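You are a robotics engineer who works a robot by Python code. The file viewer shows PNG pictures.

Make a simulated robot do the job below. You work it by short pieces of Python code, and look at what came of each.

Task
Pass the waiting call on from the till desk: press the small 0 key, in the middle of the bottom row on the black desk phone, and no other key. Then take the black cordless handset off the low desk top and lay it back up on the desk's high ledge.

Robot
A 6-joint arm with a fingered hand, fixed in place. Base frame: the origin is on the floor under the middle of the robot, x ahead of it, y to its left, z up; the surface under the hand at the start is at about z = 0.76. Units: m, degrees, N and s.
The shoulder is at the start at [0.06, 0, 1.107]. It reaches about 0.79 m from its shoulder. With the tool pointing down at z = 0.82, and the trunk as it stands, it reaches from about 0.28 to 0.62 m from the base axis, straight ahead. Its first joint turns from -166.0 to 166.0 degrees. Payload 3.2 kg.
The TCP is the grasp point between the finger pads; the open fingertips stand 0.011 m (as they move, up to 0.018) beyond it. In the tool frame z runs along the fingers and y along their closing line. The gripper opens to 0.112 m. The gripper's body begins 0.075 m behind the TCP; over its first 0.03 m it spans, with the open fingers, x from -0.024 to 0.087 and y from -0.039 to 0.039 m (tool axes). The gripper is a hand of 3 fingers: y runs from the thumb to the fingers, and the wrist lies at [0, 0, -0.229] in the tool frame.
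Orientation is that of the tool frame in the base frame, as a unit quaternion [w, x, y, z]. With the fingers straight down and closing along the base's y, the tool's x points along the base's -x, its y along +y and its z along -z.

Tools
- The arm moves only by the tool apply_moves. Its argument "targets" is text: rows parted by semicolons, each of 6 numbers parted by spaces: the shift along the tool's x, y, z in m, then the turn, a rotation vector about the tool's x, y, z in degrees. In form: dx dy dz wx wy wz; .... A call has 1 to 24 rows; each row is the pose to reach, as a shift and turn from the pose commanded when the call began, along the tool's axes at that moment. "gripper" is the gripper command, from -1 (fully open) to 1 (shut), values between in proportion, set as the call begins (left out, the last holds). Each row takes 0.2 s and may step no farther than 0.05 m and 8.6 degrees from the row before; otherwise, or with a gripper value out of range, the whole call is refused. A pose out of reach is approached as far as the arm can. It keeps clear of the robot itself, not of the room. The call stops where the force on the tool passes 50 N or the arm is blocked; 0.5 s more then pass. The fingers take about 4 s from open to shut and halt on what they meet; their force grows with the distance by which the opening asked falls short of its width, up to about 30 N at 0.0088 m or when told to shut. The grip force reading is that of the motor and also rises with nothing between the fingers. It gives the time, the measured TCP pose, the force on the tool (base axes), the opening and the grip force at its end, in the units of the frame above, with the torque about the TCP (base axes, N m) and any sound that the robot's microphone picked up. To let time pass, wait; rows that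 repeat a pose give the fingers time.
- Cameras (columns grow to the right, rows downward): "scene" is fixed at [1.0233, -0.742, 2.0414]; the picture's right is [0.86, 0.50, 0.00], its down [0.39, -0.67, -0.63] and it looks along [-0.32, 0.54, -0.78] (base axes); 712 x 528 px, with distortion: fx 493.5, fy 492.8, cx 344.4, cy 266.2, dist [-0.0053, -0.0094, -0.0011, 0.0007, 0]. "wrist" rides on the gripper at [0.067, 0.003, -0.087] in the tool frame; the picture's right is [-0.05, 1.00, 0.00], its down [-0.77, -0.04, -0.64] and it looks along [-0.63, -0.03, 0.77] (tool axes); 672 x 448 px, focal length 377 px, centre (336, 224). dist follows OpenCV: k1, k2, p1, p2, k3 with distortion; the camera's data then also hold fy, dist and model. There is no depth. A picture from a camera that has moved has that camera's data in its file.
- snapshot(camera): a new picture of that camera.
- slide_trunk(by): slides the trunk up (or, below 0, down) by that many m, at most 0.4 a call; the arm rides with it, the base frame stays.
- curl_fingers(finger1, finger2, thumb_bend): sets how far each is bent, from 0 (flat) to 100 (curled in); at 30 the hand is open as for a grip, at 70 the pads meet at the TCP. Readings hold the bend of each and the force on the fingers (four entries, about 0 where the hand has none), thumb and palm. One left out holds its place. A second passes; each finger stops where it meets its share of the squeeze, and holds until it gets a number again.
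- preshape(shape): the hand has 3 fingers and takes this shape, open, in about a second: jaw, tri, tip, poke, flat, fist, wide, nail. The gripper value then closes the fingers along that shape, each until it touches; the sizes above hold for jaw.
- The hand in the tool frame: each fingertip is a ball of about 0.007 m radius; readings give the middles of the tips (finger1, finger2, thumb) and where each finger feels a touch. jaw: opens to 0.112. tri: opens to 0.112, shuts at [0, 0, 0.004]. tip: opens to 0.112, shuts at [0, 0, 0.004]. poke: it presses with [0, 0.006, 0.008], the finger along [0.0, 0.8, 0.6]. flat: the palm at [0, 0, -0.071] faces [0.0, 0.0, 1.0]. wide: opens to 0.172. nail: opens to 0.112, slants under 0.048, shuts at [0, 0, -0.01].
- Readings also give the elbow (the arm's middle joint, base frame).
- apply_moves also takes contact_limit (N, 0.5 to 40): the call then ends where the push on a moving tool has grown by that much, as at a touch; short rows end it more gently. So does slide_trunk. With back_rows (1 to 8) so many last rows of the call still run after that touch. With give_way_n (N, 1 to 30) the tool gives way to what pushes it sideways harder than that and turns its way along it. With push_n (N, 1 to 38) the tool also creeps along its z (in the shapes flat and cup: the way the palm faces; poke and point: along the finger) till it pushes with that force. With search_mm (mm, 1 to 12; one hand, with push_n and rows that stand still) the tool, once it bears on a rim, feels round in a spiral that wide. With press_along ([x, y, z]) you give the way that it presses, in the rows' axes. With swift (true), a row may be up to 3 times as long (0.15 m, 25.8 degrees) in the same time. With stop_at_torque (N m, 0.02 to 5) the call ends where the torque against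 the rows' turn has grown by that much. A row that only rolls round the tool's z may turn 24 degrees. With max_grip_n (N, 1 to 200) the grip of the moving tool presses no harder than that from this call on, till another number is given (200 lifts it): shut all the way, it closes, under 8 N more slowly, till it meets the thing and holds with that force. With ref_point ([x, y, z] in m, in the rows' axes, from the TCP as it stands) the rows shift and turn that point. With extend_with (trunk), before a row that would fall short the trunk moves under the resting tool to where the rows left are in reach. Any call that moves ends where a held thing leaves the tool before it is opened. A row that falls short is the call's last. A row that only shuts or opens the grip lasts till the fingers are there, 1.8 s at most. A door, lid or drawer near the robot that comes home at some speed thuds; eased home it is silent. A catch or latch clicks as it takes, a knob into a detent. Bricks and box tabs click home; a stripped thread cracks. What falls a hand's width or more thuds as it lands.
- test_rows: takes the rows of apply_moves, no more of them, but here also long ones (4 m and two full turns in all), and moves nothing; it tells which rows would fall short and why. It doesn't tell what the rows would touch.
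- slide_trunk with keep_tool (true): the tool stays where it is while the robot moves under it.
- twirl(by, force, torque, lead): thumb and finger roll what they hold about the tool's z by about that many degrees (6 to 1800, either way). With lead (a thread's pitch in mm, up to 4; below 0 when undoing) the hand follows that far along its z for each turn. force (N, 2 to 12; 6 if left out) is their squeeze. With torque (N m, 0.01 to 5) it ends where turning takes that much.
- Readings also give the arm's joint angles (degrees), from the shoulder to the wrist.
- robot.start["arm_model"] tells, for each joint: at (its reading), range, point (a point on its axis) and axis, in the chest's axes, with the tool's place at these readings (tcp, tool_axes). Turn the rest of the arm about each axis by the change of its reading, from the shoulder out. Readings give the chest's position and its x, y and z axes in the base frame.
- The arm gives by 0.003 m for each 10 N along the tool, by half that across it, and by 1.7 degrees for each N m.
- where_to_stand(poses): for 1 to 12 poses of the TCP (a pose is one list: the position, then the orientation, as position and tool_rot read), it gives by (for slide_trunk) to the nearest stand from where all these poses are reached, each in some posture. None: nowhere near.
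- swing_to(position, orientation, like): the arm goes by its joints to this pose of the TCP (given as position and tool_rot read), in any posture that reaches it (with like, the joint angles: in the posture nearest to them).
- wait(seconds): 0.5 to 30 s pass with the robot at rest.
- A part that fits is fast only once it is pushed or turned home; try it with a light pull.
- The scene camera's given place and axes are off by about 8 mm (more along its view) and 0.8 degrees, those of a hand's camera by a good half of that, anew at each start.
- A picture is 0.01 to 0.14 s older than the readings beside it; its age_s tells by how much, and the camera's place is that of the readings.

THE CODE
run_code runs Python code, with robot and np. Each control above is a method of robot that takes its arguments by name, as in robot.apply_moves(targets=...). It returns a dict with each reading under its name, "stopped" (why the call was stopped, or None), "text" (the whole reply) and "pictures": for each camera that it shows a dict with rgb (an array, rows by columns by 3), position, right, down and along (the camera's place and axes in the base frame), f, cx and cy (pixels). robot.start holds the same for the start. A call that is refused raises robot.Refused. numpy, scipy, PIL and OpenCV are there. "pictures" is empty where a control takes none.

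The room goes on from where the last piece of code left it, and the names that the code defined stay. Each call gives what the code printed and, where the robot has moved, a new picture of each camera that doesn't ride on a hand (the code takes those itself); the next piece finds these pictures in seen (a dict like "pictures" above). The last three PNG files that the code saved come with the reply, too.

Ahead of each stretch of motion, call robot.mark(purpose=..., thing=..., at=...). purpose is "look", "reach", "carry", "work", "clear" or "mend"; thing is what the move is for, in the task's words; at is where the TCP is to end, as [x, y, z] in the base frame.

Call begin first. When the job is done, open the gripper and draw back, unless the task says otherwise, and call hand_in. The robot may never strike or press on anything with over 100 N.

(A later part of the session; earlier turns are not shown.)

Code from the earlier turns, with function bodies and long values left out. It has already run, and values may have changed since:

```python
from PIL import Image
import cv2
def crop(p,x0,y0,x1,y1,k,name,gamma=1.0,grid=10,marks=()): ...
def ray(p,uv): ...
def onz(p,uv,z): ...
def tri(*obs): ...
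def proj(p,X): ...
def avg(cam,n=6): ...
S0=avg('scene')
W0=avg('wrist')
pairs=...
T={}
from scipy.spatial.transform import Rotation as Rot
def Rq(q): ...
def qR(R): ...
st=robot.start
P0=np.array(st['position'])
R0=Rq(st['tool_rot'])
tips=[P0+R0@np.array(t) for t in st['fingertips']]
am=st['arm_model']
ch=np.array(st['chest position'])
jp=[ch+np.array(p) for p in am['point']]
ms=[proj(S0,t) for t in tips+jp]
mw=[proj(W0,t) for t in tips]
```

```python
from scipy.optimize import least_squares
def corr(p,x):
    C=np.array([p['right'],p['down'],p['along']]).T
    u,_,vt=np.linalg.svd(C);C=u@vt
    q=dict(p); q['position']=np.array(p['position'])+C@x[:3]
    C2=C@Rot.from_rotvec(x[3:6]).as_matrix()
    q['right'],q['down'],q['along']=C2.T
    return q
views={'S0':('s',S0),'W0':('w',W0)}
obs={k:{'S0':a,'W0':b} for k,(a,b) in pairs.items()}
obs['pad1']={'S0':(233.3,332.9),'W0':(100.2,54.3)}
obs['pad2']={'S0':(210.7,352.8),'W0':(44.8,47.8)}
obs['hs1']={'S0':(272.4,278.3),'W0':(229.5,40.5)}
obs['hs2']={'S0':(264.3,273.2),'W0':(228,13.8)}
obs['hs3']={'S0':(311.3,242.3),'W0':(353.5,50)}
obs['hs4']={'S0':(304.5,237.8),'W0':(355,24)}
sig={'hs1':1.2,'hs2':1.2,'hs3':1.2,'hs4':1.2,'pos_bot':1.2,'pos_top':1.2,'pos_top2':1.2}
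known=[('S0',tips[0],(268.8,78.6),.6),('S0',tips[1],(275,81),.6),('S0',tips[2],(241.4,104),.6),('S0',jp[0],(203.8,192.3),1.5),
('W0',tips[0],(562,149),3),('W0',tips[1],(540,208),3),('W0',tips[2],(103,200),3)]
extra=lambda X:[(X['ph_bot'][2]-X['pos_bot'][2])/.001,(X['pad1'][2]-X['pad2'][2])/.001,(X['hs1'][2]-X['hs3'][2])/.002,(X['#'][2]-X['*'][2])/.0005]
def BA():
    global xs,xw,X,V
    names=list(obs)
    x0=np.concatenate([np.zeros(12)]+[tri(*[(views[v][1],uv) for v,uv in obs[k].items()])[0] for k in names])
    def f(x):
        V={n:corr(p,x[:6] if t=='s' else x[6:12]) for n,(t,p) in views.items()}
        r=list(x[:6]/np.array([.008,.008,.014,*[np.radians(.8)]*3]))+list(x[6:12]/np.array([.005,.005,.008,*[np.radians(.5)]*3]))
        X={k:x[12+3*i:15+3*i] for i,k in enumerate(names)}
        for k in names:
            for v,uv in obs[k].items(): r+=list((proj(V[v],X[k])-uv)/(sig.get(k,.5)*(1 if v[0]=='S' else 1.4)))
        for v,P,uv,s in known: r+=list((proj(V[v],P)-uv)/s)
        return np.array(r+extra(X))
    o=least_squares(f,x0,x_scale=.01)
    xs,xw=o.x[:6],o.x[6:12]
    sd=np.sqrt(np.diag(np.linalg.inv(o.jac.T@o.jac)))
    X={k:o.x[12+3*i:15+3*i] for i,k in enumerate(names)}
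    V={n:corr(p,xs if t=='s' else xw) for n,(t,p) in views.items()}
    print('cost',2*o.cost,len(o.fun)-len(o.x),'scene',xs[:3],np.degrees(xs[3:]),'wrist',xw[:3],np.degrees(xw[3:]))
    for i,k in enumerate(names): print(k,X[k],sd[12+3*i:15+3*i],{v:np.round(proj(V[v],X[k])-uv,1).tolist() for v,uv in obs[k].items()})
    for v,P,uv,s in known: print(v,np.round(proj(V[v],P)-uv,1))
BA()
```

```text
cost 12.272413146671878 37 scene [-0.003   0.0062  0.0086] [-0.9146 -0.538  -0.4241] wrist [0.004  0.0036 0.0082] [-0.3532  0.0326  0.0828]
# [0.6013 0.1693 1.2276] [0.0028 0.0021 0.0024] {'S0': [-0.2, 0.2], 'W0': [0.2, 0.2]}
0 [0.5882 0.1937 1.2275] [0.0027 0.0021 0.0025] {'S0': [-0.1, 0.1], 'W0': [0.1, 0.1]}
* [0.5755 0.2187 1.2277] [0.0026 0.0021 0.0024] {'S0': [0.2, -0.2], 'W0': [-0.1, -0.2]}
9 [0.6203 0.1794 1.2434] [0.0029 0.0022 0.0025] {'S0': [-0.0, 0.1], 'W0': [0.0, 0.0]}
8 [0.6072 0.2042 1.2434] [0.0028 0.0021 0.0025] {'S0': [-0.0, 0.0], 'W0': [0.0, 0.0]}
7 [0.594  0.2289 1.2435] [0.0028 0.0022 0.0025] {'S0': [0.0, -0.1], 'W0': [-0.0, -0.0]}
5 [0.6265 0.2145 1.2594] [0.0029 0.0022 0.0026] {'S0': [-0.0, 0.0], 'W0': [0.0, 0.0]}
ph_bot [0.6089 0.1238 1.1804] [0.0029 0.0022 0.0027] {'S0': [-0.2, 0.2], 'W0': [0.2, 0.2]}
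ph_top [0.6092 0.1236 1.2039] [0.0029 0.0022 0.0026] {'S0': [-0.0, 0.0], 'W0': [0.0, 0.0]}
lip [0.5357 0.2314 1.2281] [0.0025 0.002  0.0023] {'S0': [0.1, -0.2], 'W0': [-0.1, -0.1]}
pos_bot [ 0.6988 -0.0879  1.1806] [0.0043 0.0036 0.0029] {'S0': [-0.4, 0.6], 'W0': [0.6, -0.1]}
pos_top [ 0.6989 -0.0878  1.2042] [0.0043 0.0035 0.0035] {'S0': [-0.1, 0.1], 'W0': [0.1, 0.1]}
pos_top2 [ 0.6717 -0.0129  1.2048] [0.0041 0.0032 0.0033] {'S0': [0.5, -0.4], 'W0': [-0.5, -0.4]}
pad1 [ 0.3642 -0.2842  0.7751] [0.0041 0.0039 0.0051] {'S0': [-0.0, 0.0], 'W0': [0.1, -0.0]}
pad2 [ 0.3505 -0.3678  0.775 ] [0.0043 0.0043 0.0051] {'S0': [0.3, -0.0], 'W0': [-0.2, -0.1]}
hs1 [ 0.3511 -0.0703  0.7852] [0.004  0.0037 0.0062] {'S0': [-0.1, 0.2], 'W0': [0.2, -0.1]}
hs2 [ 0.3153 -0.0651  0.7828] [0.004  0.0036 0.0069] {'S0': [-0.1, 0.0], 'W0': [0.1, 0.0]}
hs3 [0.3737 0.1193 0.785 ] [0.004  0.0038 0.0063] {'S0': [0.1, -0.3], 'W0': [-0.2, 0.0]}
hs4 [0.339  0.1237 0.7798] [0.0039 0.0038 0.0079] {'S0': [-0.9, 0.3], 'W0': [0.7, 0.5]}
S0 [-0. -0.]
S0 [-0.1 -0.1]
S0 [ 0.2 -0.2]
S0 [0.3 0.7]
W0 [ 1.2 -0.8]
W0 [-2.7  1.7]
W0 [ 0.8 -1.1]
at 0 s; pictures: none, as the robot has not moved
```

```python
def projN(p,P):
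    c=(P-p['position'])@np.array([p['right'],p['down'],p['along']]).T
    if 'dist' in p:
        K=np.array([[p['f'],0,p['cx']],[0,p['fy'],p['cy']],[0,0,1]])
        x=c[:,0]/c[:,2];y=c[:,1]/c[:,2];k1,k2,p1,p2,k3=p['dist'];r2=x*x+y*y;g=1+k1*r2+k2*r2*r2
        return np.stack([p['cx']+p['f']*(x*g+2*p1*x*y+p2*(r2+2*x*x)),p['cy']+p['fy']*(y*g+p1*(r2+2*y*y)+2*p2*x*y)],1)
    uv=np.stack([p['cx']+p['f']*c[:,0]/c[:,2],p['cy']+p['f']*c[:,1]/c[:,2]],1); uv[c[:,2]<=0]=-100
    return uv
def top(p,z,xr,yr,res,name,gamma=.7,step=.1):
    xs_=np.arange(xr[1],xr[0],-res);ys_=np.arange(yr[1],yr[0],-res)
    Y,Xg=np.meshgrid(ys_,xs_);P=np.stack([Xg.ravel(),Y.ravel(),np.full(Y.size,z)],1)
    uv=projN(p,P).reshape(*Y.shape,2).astype(np.float32)
    im=cv2.remap(p['rgb'],uv[...,0],uv[...,1],cv2.INTER_CUBIC)
    im=np.ascontiguousarray(((im/255)**gamma*255).astype(np.uint8))
    for x in np.arange(np.ceil(xr[0]/step)*step,xr[1],step):
        r=int(round((xr[1]-x)/res));cv2.line(im,(0,r),(im.shape[1],r),(0,200,0),1);cv2.putText(im,'x%.2f'%x,(2,r-2),0,.45,(255,255,0),1)
    for y in np.arange(np.ceil(yr[0]/step)*step,yr[1],step):
        c=int(round((yr[1]-y)/res));cv2.line(im,(c,0),(c,im.shape[0]),(0,200,0),1);cv2.putText(im,'y%.2f'%y,(c+2,12),0,.45,(255,255,0),1)
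    Image.fromarray(im).save(name)
top(V['S0'],1.1805,(.3,1.2),(-.7,.6),.001,'a.png')
top(V['W0'],.762,(.2,.9),(-.5,.55),.001,'b.png')
top(V['S0'],.762,(.0,.7),(-.5,.55),.001,'c.png')
for uv in [(362,339),(478,327),(150,362)]: print('ledge edge',onz(V['W0'],uv,1.1805))
for uv in [(380.3,141.5),(254,351),(237.7,378),(323,235.5)]: print('ledge edge S',onz(V['S0'],uv,1.1805))
print('phone back',tri((V['S0'],(449,133.5)),(V['S0'],(449,133.5)))[0] if 0 else onz(V['S0'],(452,177.3),1.1805))
```

```text
ledge edge [0.5574 0.1116 1.1805]
ledge edge [0.5412 0.2313 1.1805]
ledge edge [ 0.5923 -0.1318  1.1805]
ledge edge S [0.5426 0.2427 1.1805]
ledge edge S [ 0.6357 -0.4434  1.1805]
ledge edge S [ 0.6438 -0.504   1.1805]
ledge edge S [ 0.5911 -0.1244  1.1805]
phone back [0.7671 0.2089 1.1805]
at 0 s; pictures: a.png, b.png, c.png
```

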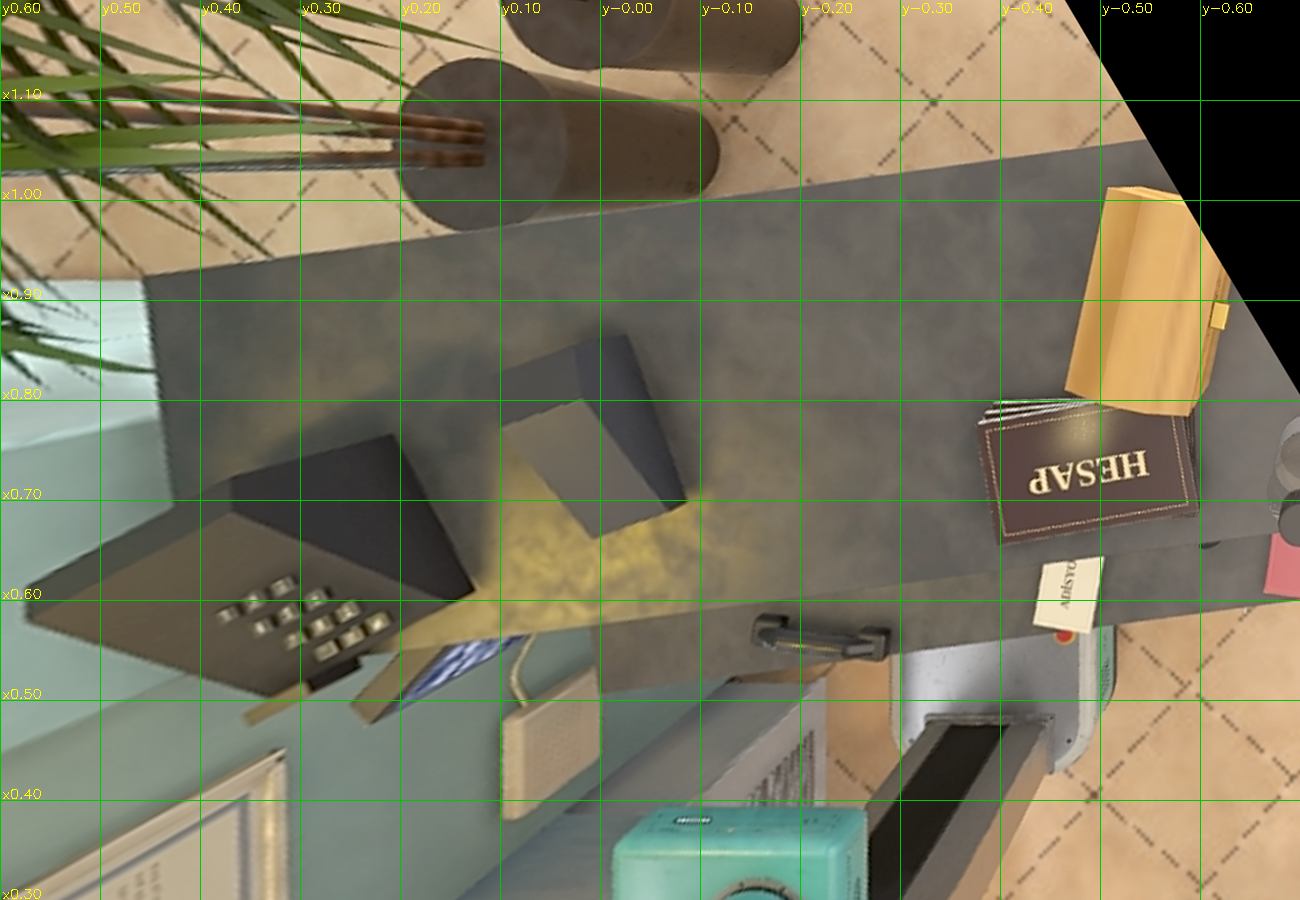

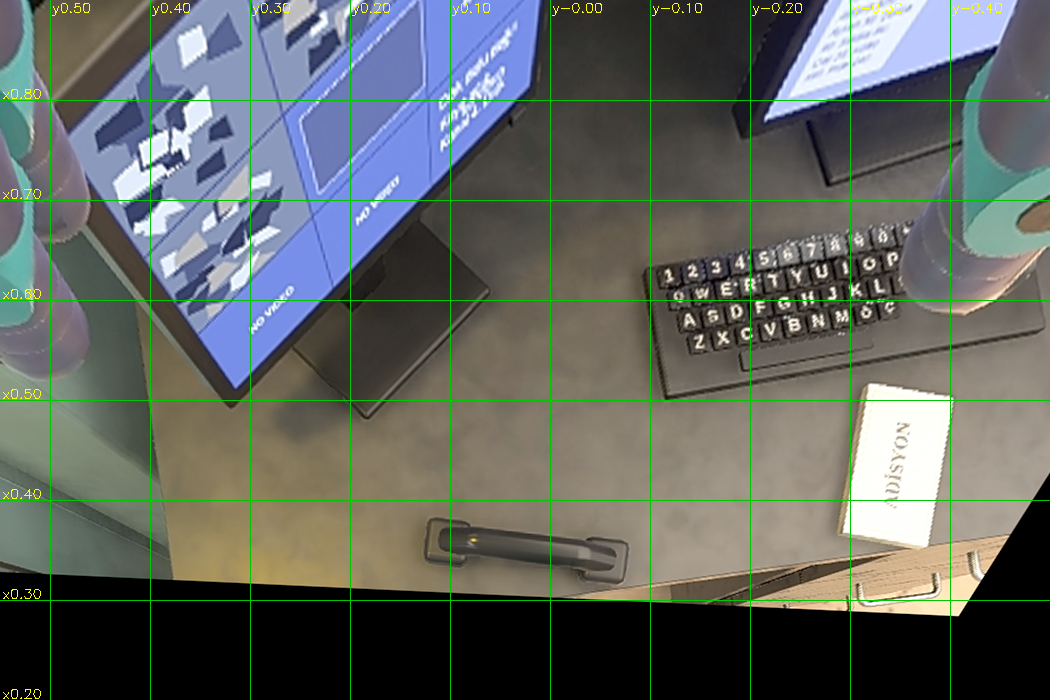

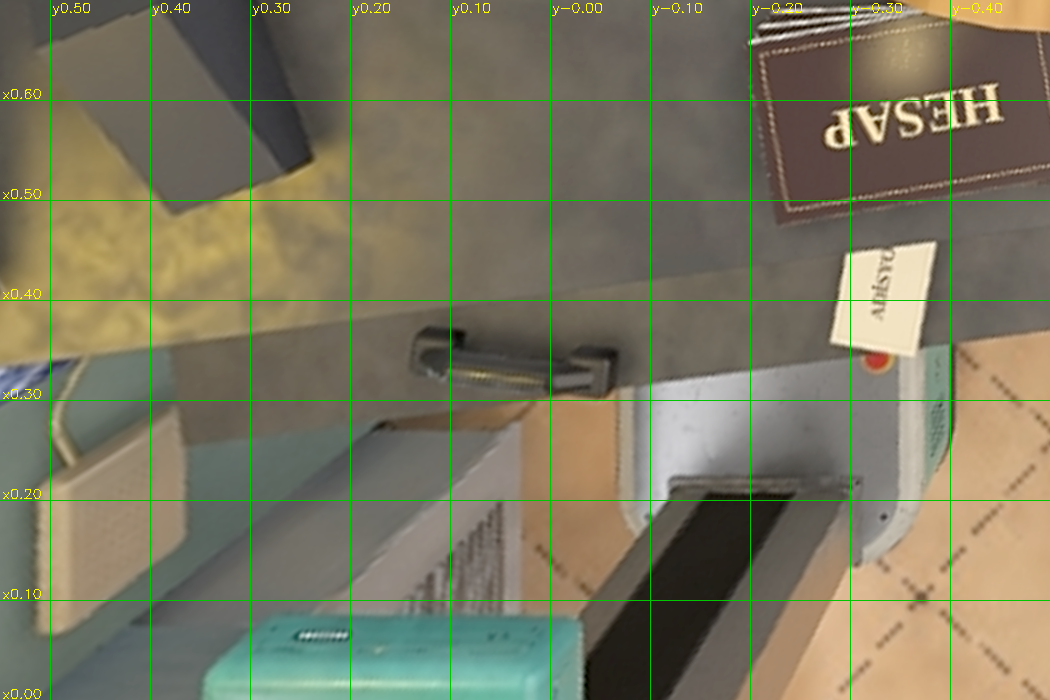

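```python
AT=np.array(am['at']);PT=np.array(am['point']);AX=np.array(am['axis']);RG=np.array(am['range'])
TR=np.array(am['tool_axes']).T;TP=np.array(am['tcp']);J=[0,1,3,4,5,6]
def fk(q,chz=1.1053,full=False):
    R=np.eye(3);t=np.zeros(3);pts=[]
    for i in J:
        pts.append(R@PT[i]+t)
        Ri=Rot.from_rotvec(AX[i]/np.linalg.norm(AX[i])*np.radians(q[i]-AT[i])).as_matrix()
        t=t+R@(PT[i]-Ri@PT[i]);R=R@Ri
    c=np.array([.0006,.0008,chz])
    if full: return R@TP+t+c,R@TR,[p+c for p in pts]
    return R@TP+t+c,R@TR
def ik(P,R,q0,chz=1.1053,lim=False):
    def f(x):
        q=np.zeros(7);q[J]=x;p,r=fk(q,chz)
        return np.r_[(p-P)*1000,np.degrees(Rot.from_matrix(r@R.T).as_rotvec())*3]
    x0=np.array(q0,float)[J]
    o=least_squares(f,np.clip(x0,RG[J,0]+.01,RG[J,1]-.01),bounds=(RG[J,0],RG[J,1])) if lim else least_squares(f,x0)
    q=np.zeros(7);q[J]=o.x;return q,np.sqrt(2*o.cost)
def Rt(yaw,tilt,s=-1,side=0):
    # tool leaning forward by tilt toward heading yaw; s=+1: fingers on far side, s=-1: thumb on far side
    t=np.radians(tilt);z=np.array([np.sin(t),0,-np.cos(t)]);y=s*np.array([np.cos(t),0,np.sin(t)])
    R=np.array([np.cross(y,z),y,z]).T
    return Rot.from_euler('z',yaw,degrees=True).as_matrix()@R@Rot.from_euler('y',side,degrees=True).as_matrix()
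def allik(P,R,chz=1.1053):
    out=[]
    for q4 in (-120,-60,60,120):
        for q5 in (-100,100):
            q,e=ik(P,R,[-np.degrees(np.arctan2(P[1],P[0]-.06)),30,0,70,q4,q5,0],chz)
            q=(q+180)%360-180
            if e<.5 and q[3]>0 and not any(np.abs(q-o).max()<2 for o in out): out.append(q)
    return [np.round(o).tolist() for o in out]
K=X['0']
for s in(-1,1):
    print('s',s)
    print('key',allik(K,Rt(28.5,62 if s<0 else 35,s)))
    for t in (30,35,40,45):
        Pp=np.array([.347,.027,.795]);Rp=Rt(-7,t,s)
        print('pick',t,robot.where_to_stand(poses=[list(Pp)+qR(Rp)])['text'])
        print('   ',allik(Pp,Rp,.80))
        Pl=np.array([.652,-.18,1.215]);Rl=Rt(8,t,s)
        print('place',t,allik(Pl,Rl),robot.where_to_stand(poses=[list(Pl)+qR(Rl)])['text'])
```

```text
s -1
key [[-15.0, 14.0, 0.0, 94.0, -127.0, -18.0, -49.0], [-15.0, 14.0, 0.0, 94.0, 44.0, 18.0, 122.0]]
pick 30 by: -0.3
    [[-13.0, -20.0, 0.0, 139.0, 172.0, -39.0, 43.0], [-13.0, -20.0, 0.0, 139.0, -28.0, 39.0, -157.0]]
place 30 [] by: None
pick 35 by: -0.3
    [[-15.0, -22.0, 0.0, 143.0, 162.0, -34.0, 51.0], [-15.0, -22.0, 0.0, 143.0, -35.0, 34.0, -146.0]]
place 35 [] by: None
pick 40 by: -0.4
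    [[-17.0, -24.0, 0.0, 147.0, 148.0, -29.0, 63.0], [-17.0, -24.0, 0.0, 147.0, -47.0, 29.0, -131.0]]
place 40 [] by: None
pick 45 by: None
    [[-20.0, -26.0, 0.0, 151.0, 130.0, -26.0, 81.0], [-20.0, -26.0, 0.0, 151.0, -64.0, 26.0, -112.0]]
place 45 [[25.0, 42.0, 0.0, 39.0, -134.0, -73.0, -18.0], [25.0, 42.0, 0.0, 38.0, 6.0, 73.0, 122.0]] by: None
s 1
key [[-18.0, 30.0, 0.0, 51.0, -14.0, 76.0, -33.0], [-18.0, 30.0, 0.0, 51.0, -152.0, -75.0, -171.0]]
pick 30 by: -0.3
    [[-13.0, -20.0, 0.0, 139.0, 172.0, -39.0, -137.0], [-13.0, -20.0, 0.0, 139.0, -28.0, 39.0, 23.0]]
place 30 [] by: None
pick 35 by: -0.3
    [[-15.0, -22.0, 0.0, 143.0, 162.0, -34.0, -129.0], [-15.0, -22.0, 0.0, 143.0, -35.0, 34.0, 34.0]]
place 35 [] by: None
pick 40 by: -0.4
    [[-17.0, -24.0, 0.0, 147.0, 148.0, -29.0, -117.0], [-18.0, -24.0, 0.0, 147.0, -47.0, 29.0, 49.0]]
place 40 [] by: None
pick 45 by: None
    [[-20.0, -26.0, 0.0, 151.0, 130.0, -26.0, -99.0], [-20.0, -26.0, 0.0, 151.0, -64.0, 26.0, 68.0]]
place 45 [[25.0, 42.0, 0.0, 38.0, -134.0, -73.0, 163.0], [25.0, 42.0, 0.0, 38.0, 6.0, 73.0, -58.0]] by: None
at 0 s; pictures: scene
```

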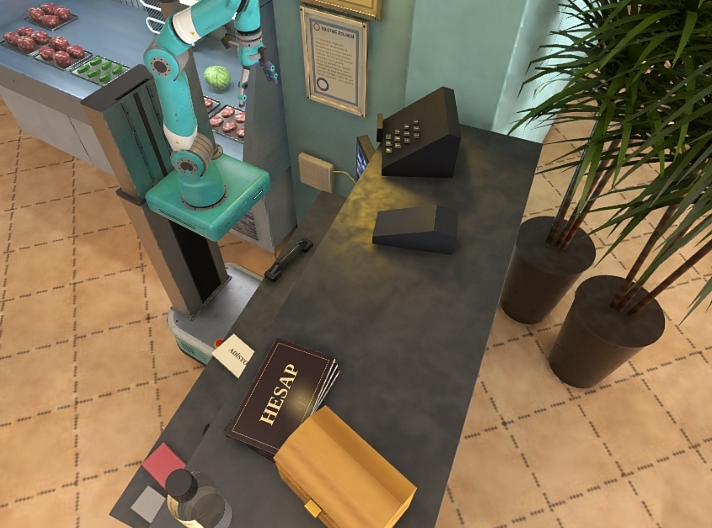

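```python
robot.mark(purpose='reach',thing='0 key on the black desk phone',at=[float(v) for v in K])
r=robot.preshape(shape='poke'); print(r['text'])
W1=avg('wrist');S1=avg('scene')
def tipsof(r): return [np.array(r['position'])+Rq(r['tool_rot'])@np.array(t) for t in r['fingertips']]
r=robot.snapshot(camera='wrist'); print(r['text'])
t1=tipsof(r)
crop(W1,0,0,672,448,2,'a.png',.8,50,[proj(corr(W1,xw),t) for t in t1])
crop(S1,215,0,300,120,9,'b.png',.8,10,[proj(corr(S1,xs),t) for t in t1])
```

```text
clock: 1.6
position: [0.2627, 0.0945, 1.3284]
tool_rot: [0.001, 0.0, 1.0, -0.001]
ft_force: [-0.6, 0.1, -0.1]
moment: [-0.04, 0.01, -0.04]
width: 0.0
grip_force: 0.1
shape: poke
bend: [74.0, 74.0, 100.0]
finger forces: [0.0, 0.1, 0.0, 0.0, 0.0, 0.0]
fingertips: [[0.01, 0.0121, -0.0155], [-0.0109, 0.0123, -0.0165], [0.0002, 0.0214, -0.0121]]
joint angles: [-24.9, -4.8, 0.0, 66.7, -74.2, 163.9, -139.3]
elbow: [0.0693, 0.005, 1.4033]
trunk travel left (down, up): [-0.59, 0.0]
chest position: [0.0006, 0.0008, 1.1053]
chest axes: [[1.0, 0.0, 0.0001], [0.0, 1.0, -0.0001], [-0.0001, 0.0001, 1.0]]
taken
Traceback (most recent call last):
  File "code9", line 7, in <module>
    t1=tipsof(r)
  File "code9", line 5, in tipsof
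    def tipsof(r): return [np.array(r['position'])+Rq(r['tool_rot'])@np.array(t) for t in r['fingertips']]
                                                                                          ~^^^^^^^^^^^^^^
KeyError: 'fingertips'
at 2 s; pictures: scene
```

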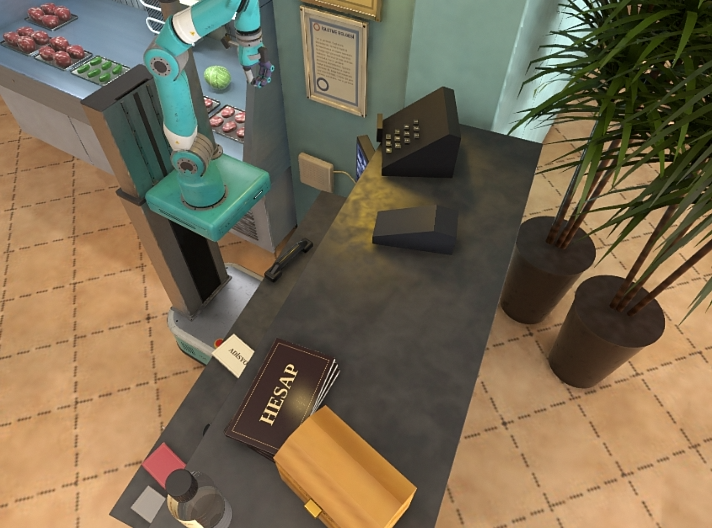

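```python
print(r.keys())
t1=[P0+R0@np.array(t) for t in [[0.01, 0.0121, -0.0155], [-0.0109, 0.0123, -0.0165], [0.0002, 0.0214, -0.0121],[0,.006,.008]]]
crop(W1,0,0,672,448,2,'a.png',.8,50,[proj(corr(W1,xw),t) for t in t1])
crop(S1,215,0,300,120,9,'b.png',.8,10,[proj(corr(S1,xs),t) for t in t1])
W1b=avg('wrist',2)
crop(W1b,0,0,672,448,2,'c.png',.8,50,[proj(corr(W1,xw),t) for t in t1])
```

```text
dict_keys(['stopped', 'text', 'taken', 'pictures'])
at 2 s; pictures: a.png, b.png, c.png
```

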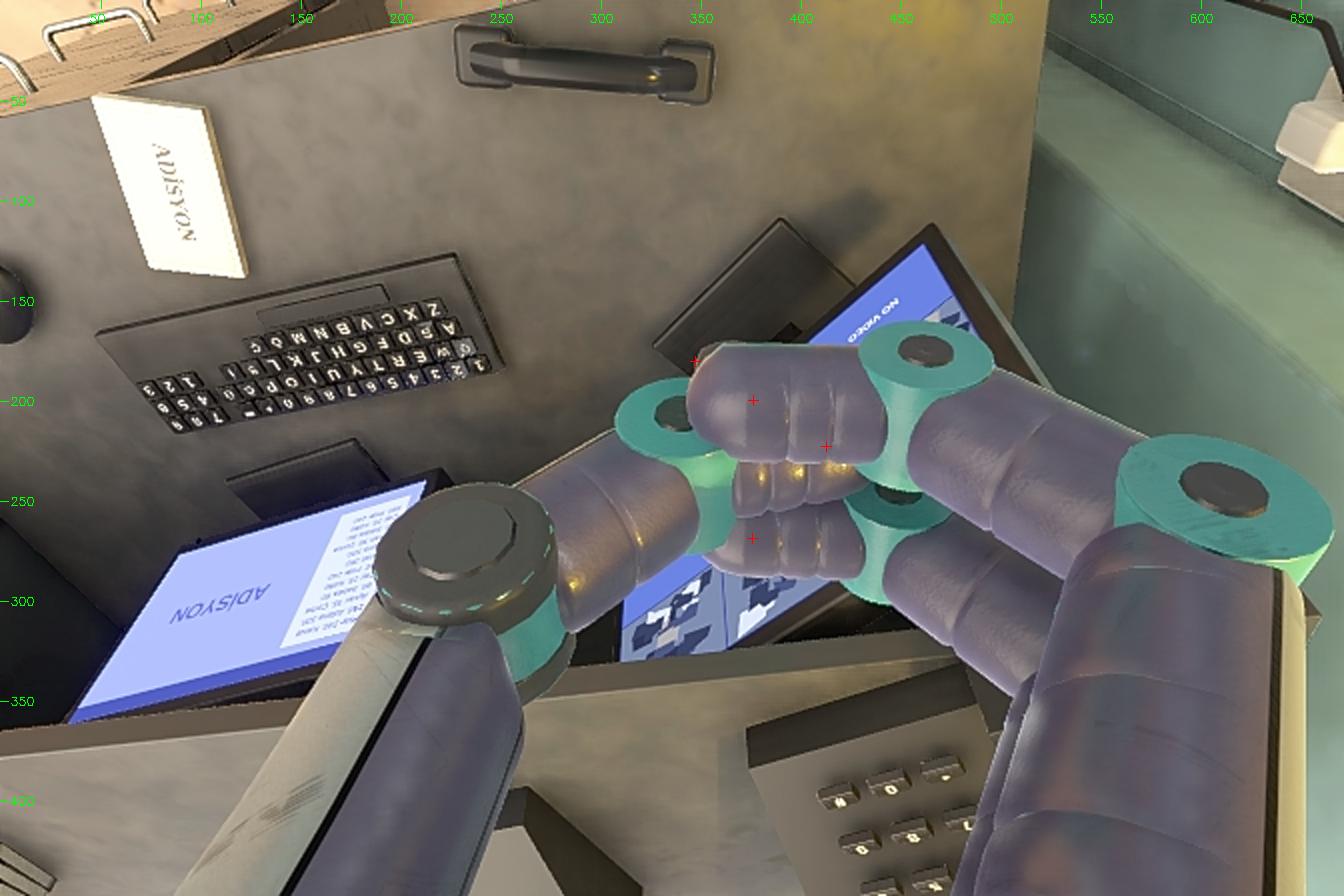

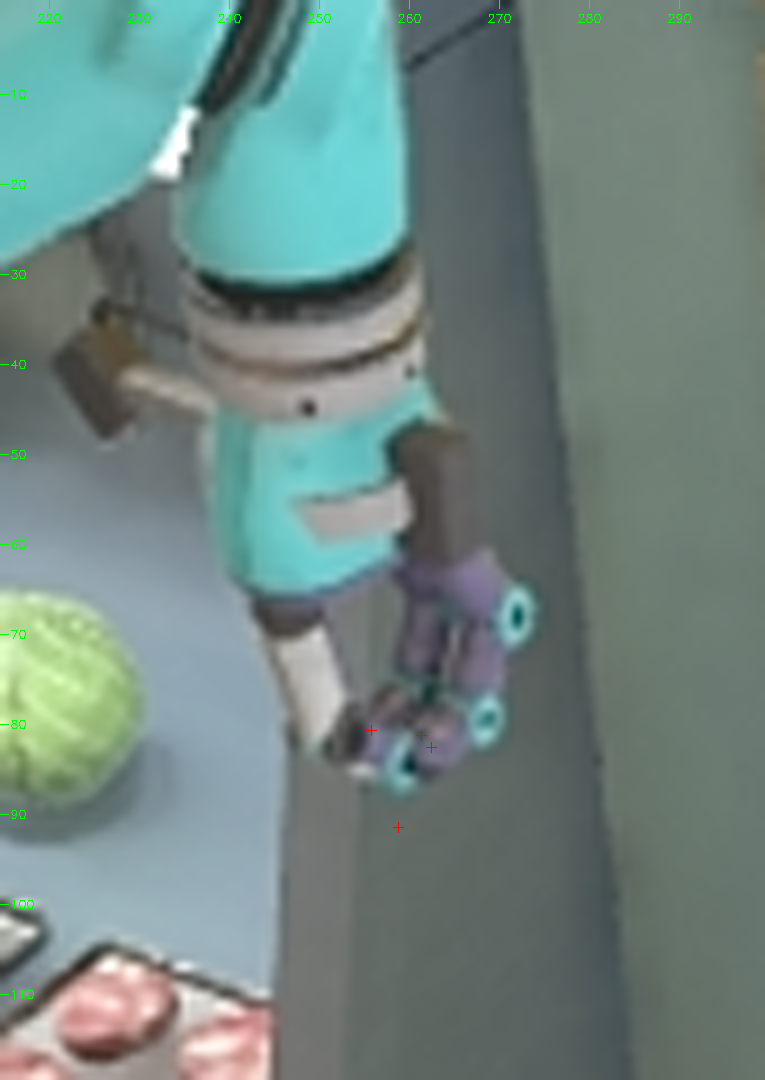

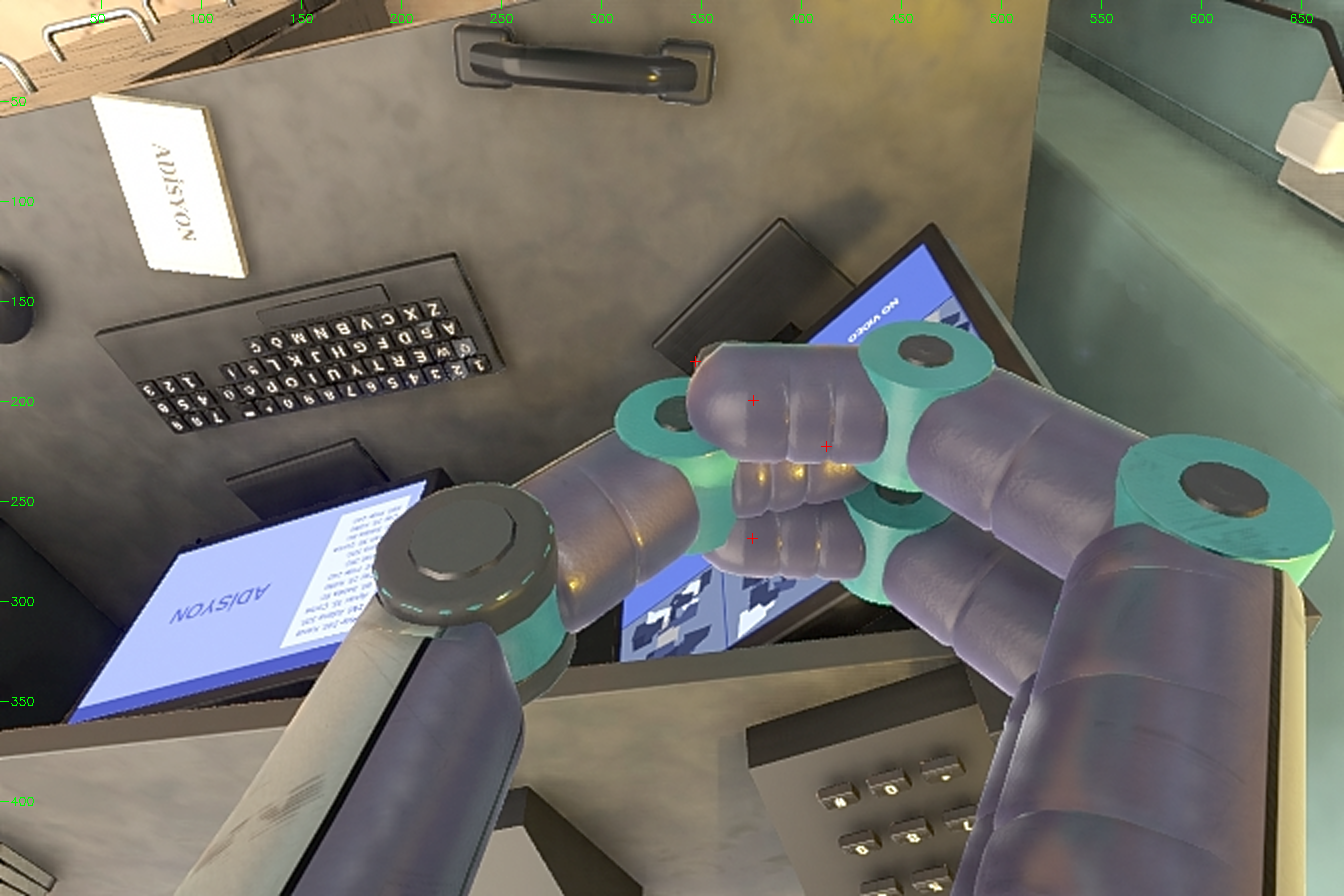

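```python
r=robot.curl_fingers(thumb_bend=54); print(r['text'])
W2=avg('wrist');S2=avg('scene')
t2=tipsof(r)
crop(W2,0,0,672,448,2,'a.png',.8,50,[proj(corr(W2,xw),t) for t in t2])
crop(S2,215,0,300,120,9,'b.png',.8,10,[proj(corr(S2,xs),t) for t in t2])
```

```text
clock: 2.9
position: [0.2627, 0.0944, 1.3284]
tool_rot: [0.001, 0.0, 1.0, -0.001]
ft_force: [0.1, 1.1, -1.0]
mean force: [0.07, -0.18, 0.02]
moment: [0.04, 0.03, -0.02]
width: 0.0223
grip_force: 0.0
shape: fingers
bend: [80.0, 80.0, 43.0]
finger forces: [0.0, 0.1, 0.1, 0.1, 0.1, 0.0]
fingertips: [[0.0103, 0.009, -0.0266], [-0.0098, 0.0091, -0.027], [-0.0001, -0.0156, -0.001]]
joint angles: [-24.9, -4.8, 0.0, 66.7, -74.2, 163.9, -139.3]
elbow: [0.0693, 0.005, 1.4033]
trunk travel left (down, up): [-0.59, 0.0]
chest position: [0.0006, 0.0008, 1.1053]
chest axes: [[1.0, 0.0, 0.0001], [0.0, 1.0, -0.0001], [-0.0001, 0.0001, 1.0]]
at 3 s; pictures: scene, a.png, b.png
```

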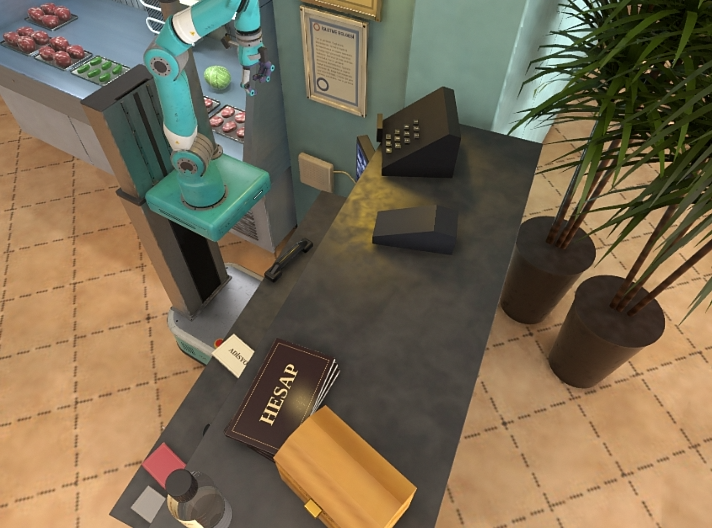

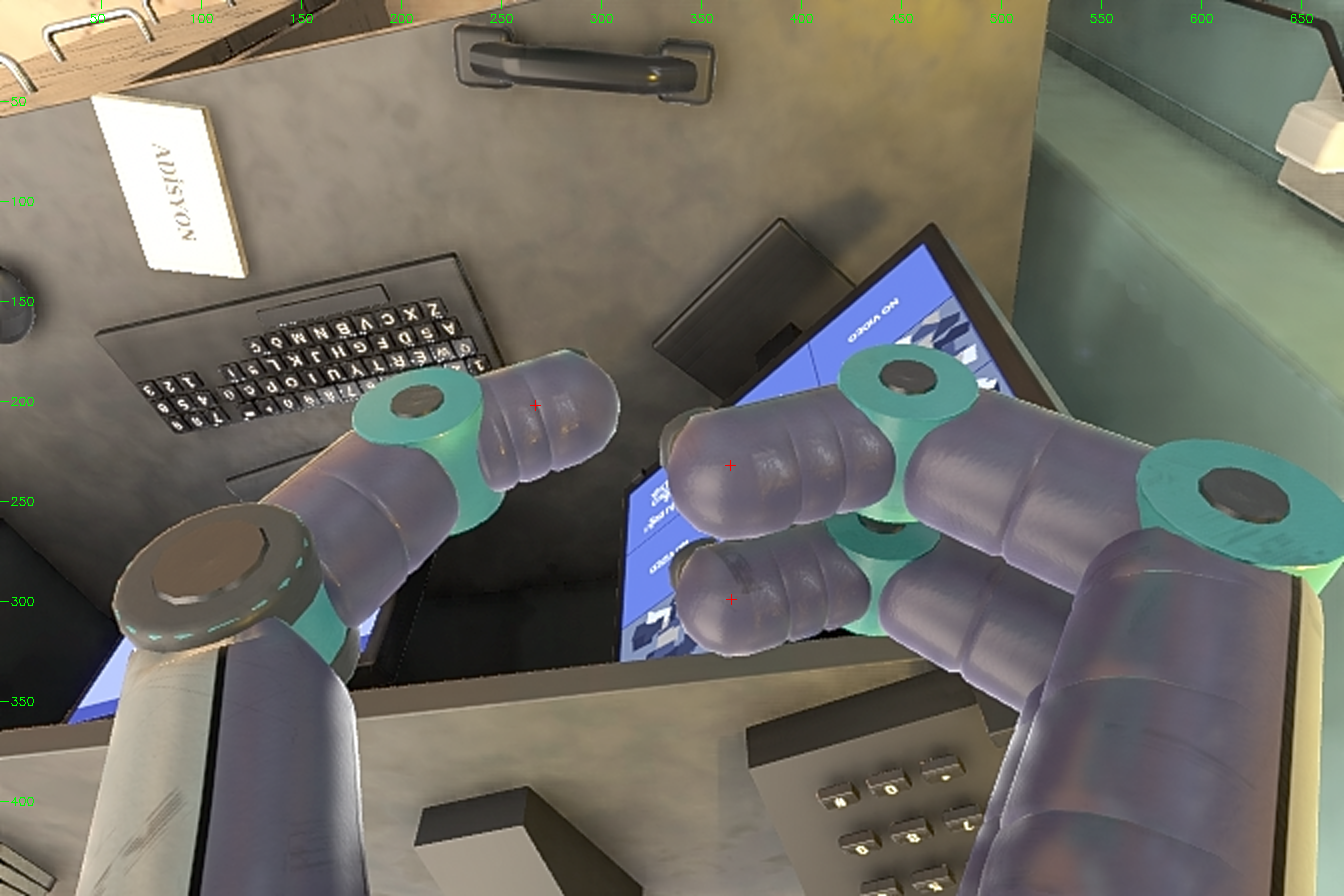

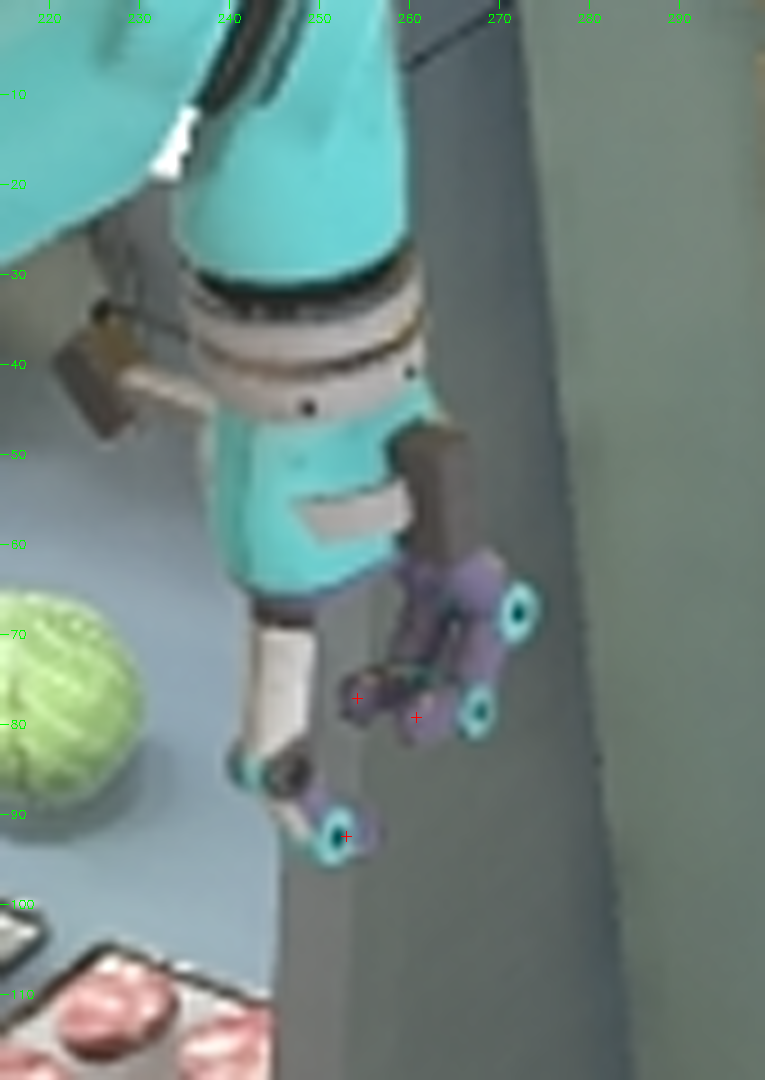

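```python
W2=avg('wrist',3)
Vw=corr(W2,xw)
def tool_x(uv,x,p=None,P=P0,R=R0):
    o,d=ray(p or Vw,uv);o=R.T@(o-P);d=R.T@d;return o+d*(x-o[0])/d[0]
print('thumb tip',tool_x((282,204),0))
for x in (.008,.01): print('thumb DIP',tool_x((208.5,200),x),'PIP',tool_x((105,279),x+.004),'f DIP',tool_x((454,188),x+.01),'f PIP',tool_x((622,246),x+.011))
print('open thumb DIP',tool_x((71,213),.009),'PIP',tool_x((52,296),.013))
crop(W2,140,140,500,340,4,'a.png',.8,20,[proj(Vw,t) for t in t2])
```

```text
thumb tip [ 0.     -0.0116 -0.0022]
thumb DIP [ 0.008  -0.0271 -0.0103] PIP [ 0.012  -0.0369 -0.0384] f DIP [ 0.018   0.0259 -0.0236] f PIP [ 0.019   0.0462 -0.0417]
thumb DIP [ 0.01   -0.0258 -0.0131] PIP [ 0.014  -0.0351 -0.0402] f DIP [ 0.02    0.0249 -0.0265] f PIP [ 0.021   0.0442 -0.0437]
open thumb DIP [ 0.009  -0.0574 -0.0147] PIP [ 0.013  -0.0432 -0.0427]
at 3 s; pictures: a.png
```

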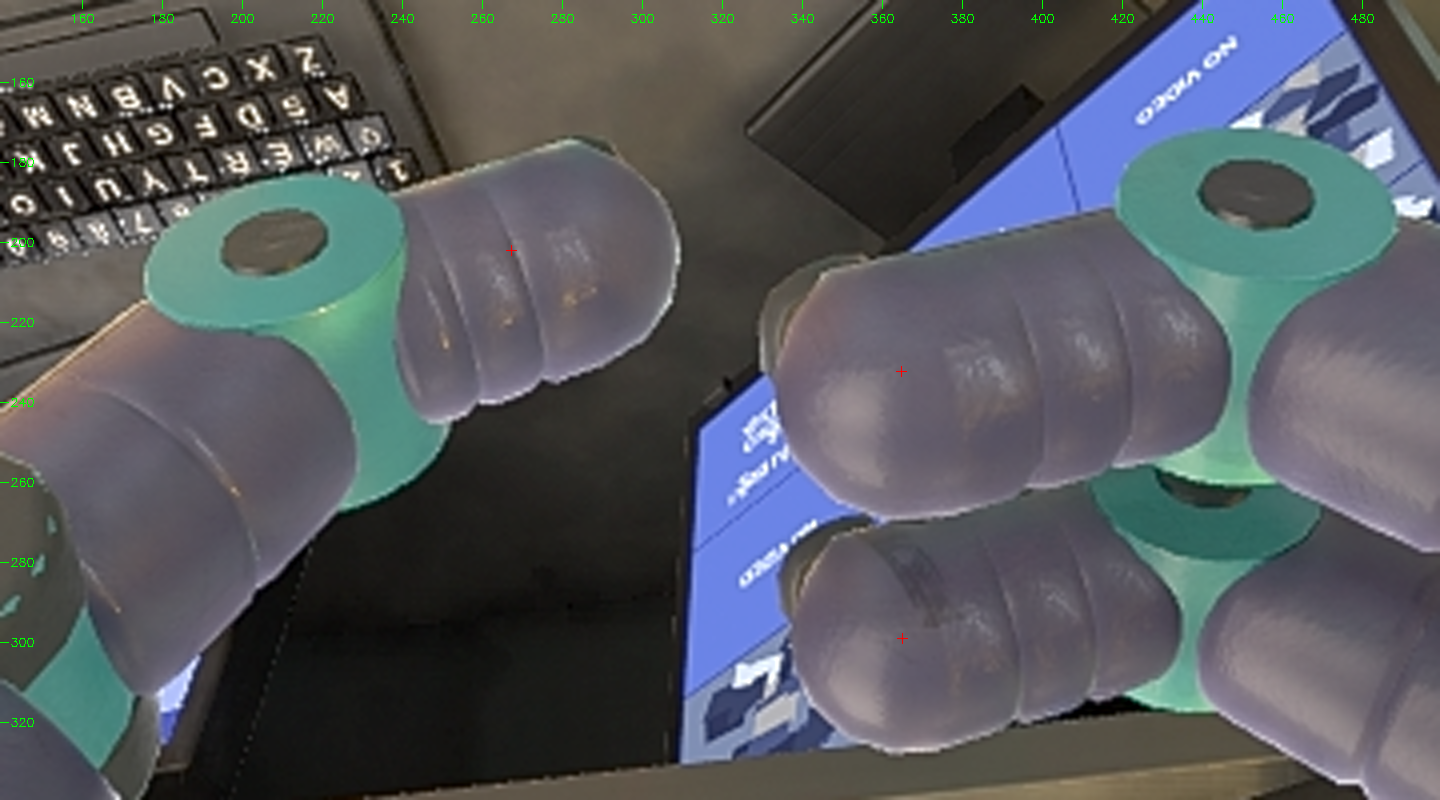

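```python
from scipy.spatial.transform import Slerp
cur=r
def pose(): return np.array(cur['position']),Rq(cur['tool_rot'])
def rows(ps,base=None):
    P,R=base or pose()
    return '; '.join(' '.join('%.5f'%v for v in np.r_[R.T@(p-P),np.degrees(Rot.from_matrix(R.T@r_).as_rotvec())]) for p,r_ in ps)
def sample(fn,dm=.045,da=7.8,ramp=2.0):
    s=np.linspace(0,1,401);ps=[fn(v) for v in s]
    c=np.r_[0,np.cumsum([max(np.linalg.norm(b[0]-a[0])/dm,np.degrees(Rot.from_matrix(a[1].T@b[1]).magnitude())/da) for a,b in zip(ps,ps[1:])])]
    n=1
    while True:
        w=np.array([min(1,(i+1)/(ramp+1),(n-i)/(ramp+1)) for i in range(n)])
        if w.sum()>=c[-1]: break
        n+=1
    return [fn(v) for v in np.interp(np.cumsum(w)/w.sum()*c[-1],c,s)]
def bez(pts,s):
    p=[np.array(v,float) for v in pts]
    while len(p)>1: p=[a*(1-s)+b*s for a,b in zip(p,p[1:])]
    return p[0]
def slerp(Ra,Rb,s): return Ra@Rot.from_rotvec(Rot.from_matrix(Ra.T@Rb).as_rotvec()*np.clip(s,0,1)).as_matrix()
def joints(ps,q=None,chz=None):
    q=np.array(q if q is not None else cur['joint angles']);chz=chz or cur['chest position'][2]
    for p,R in ps:
        q,e=ik(p,R,q,chz);print(p,np.round(q[J]),round(e,1),'wrist',p-.229*R[:,2])
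    return q
u_up=X['5']-X['0'];u_up/=np.linalg.norm(u_up);u_l=X['*']-X['#'];u_l/=np.linalg.norm(u_l);n=np.cross(u_up,u_l);n/=np.linalg.norm(n);print(n,u_up,u_l)
Rk=Rt(25,39,1);th=np.array([0,-.0116,-.002])
Pk=K+.007*n-Rk@th;Ppre=Pk+.05*n
Pc,Rc=pose()
path=sample(lambda s:(bez([Pc,(Pc+Ppre)/2+[0,0,.02],Ppre+.05*n,Ppre],s),slerp(Rc,Rk,1-(1-s)**1.7)))
joints(path+[(Pk-.006*n,Rk)])
print(len(path),robot.test_rows(targets=rows(path+[(Pk+.02*n,Rk),(Pk-.008*n,Rk)]))['text'])
```

```text
[-0.523  -0.274   0.8071] [0.7095 0.3848 0.5904] [-0.4626  0.8866  0.0012]
[0.2719 0.097  1.3281] [ -24.   -4.   66.  -70.  160. -135.] 0.0 wrist [0.2684 0.0928 1.5571]
[0.2904 0.1023 1.3276] [ -22.   -2.   64.  -62.  153. -125.] 0.0 wrist [0.2803 0.0892 1.556 ]
[0.3187 0.1103 1.3266] [ -20.    0.   62.  -52.  143. -112.] 0.0 wrist [0.2975 0.0848 1.5532]
[0.3476 0.1184 1.3255] [ -18.    3.   60.  -44.  135. -101.] 0.0 wrist [0.3141 0.0819 1.5491]
[0.3771 0.1265 1.3242] [-17.   6.  58. -37. 127. -90.] 0.0 wrist [0.3304 0.0807 1.5436]
[0.4072 0.1347 1.3224] [-16.   8.  56. -32. 119. -80.] 0.0 wrist [0.3464 0.0815 1.5366]
[0.4379 0.143  1.3199] [-15.  11.  55. -27. 111. -70.] 0.0 wrist [0.3626 0.0843 1.528 ]
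[0.4692 0.1516 1.3164] [-16.  14.  53. -23. 104. -60.] 0.0 wrist [0.3791 0.0893 1.5175]
[0.5013 0.1606 1.3111] [-16.  17.  52. -21.  96. -50.] 0.0 wrist [0.3965 0.0968 1.5045]
[0.5346 0.1704 1.3019] [-17.  20.  51. -19.  87. -39.] 0.0 wrist [0.4153 0.1073 1.4869]
[0.5581 0.1783 1.2894] [-17.  23.  52. -17.  80. -32.] 0.0 wrist [0.4298 0.1168 1.4689]
[0.5677 0.1824 1.2793] [-18.  24.  53. -17.  77. -29.] 0.0 wrist [0.4371 0.1215 1.4572]
[0.597  0.1978 1.2341] [-19.  29.  54. -14.  68. -26.] 0.0 wrist [0.4664 0.1369 1.412 ]
12 every row is in reach
fingertips at the last pose, as now bent (base frame): [[0.585, 0.203, 1.26], [0.593, 0.185, 1.259], [0.586, 0.193, 1.224]]
at 3 s; pictures: scene
```

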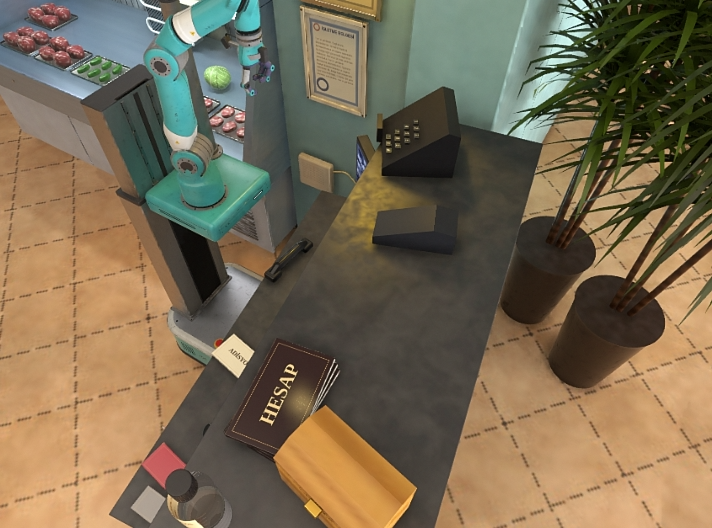

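```python
robot.mark(purpose='reach',thing='0 key on the black desk phone',at=[float(v) for v in Ppre])
cur=robot.apply_moves(targets=rows(path));print(cur['text'])
W3=avg('wrist');S3=avg('scene');t3=tipsof(cur)
keys=['#','0','*','9','8','7','5']
crop(W3,0,0,672,448,2,'a.png',.8,50,[proj(corr(W3,xw),t) for t in t3+[X[k] for k in keys]])
crop(S3,320,40,470,190,7,'b.png',.8,10,[proj(corr(S3,xs),t) for t in t3])
```

```text
clock: 5.7
position: [0.5679, 0.1822, 1.2795]
tool_rot: [0.178, 0.506, 0.796, 0.281]
ft_force: [0.7, -0.6, -0.4]
moment: [-0.02, -0.03, 0.0]
width: 0.0272
grip_force: 0.2
shape: fingers
bend: [80.0, 80.0, 44.0]
finger forces: [0.0, 0.0, 0.0, 0.1, 0.0, 0.0]
fingertips: [[0.0103, 0.009, -0.0266], [-0.0098, 0.0091, -0.027], [0.0008, -0.0228, -0.001]]
joint angles: [-17.7, 23.7, 0.0, 53.0, -16.3, 76.4, -29.3]
elbow: [0.2046, 0.0466, 1.3627]
joints allow a turn about the tool's z of: [200.0, -140.0]
trunk travel left (down, up): [-0.59, 0.0]
chest position: [0.0007, 0.0009, 1.1053]
chest axes: [[1.0, 0.0, 0.0], [0.0, 1.0, -0.0002], [0.0, 0.0002, 1.0]]
at 6 s; pictures: scene, a.png, b.png
```

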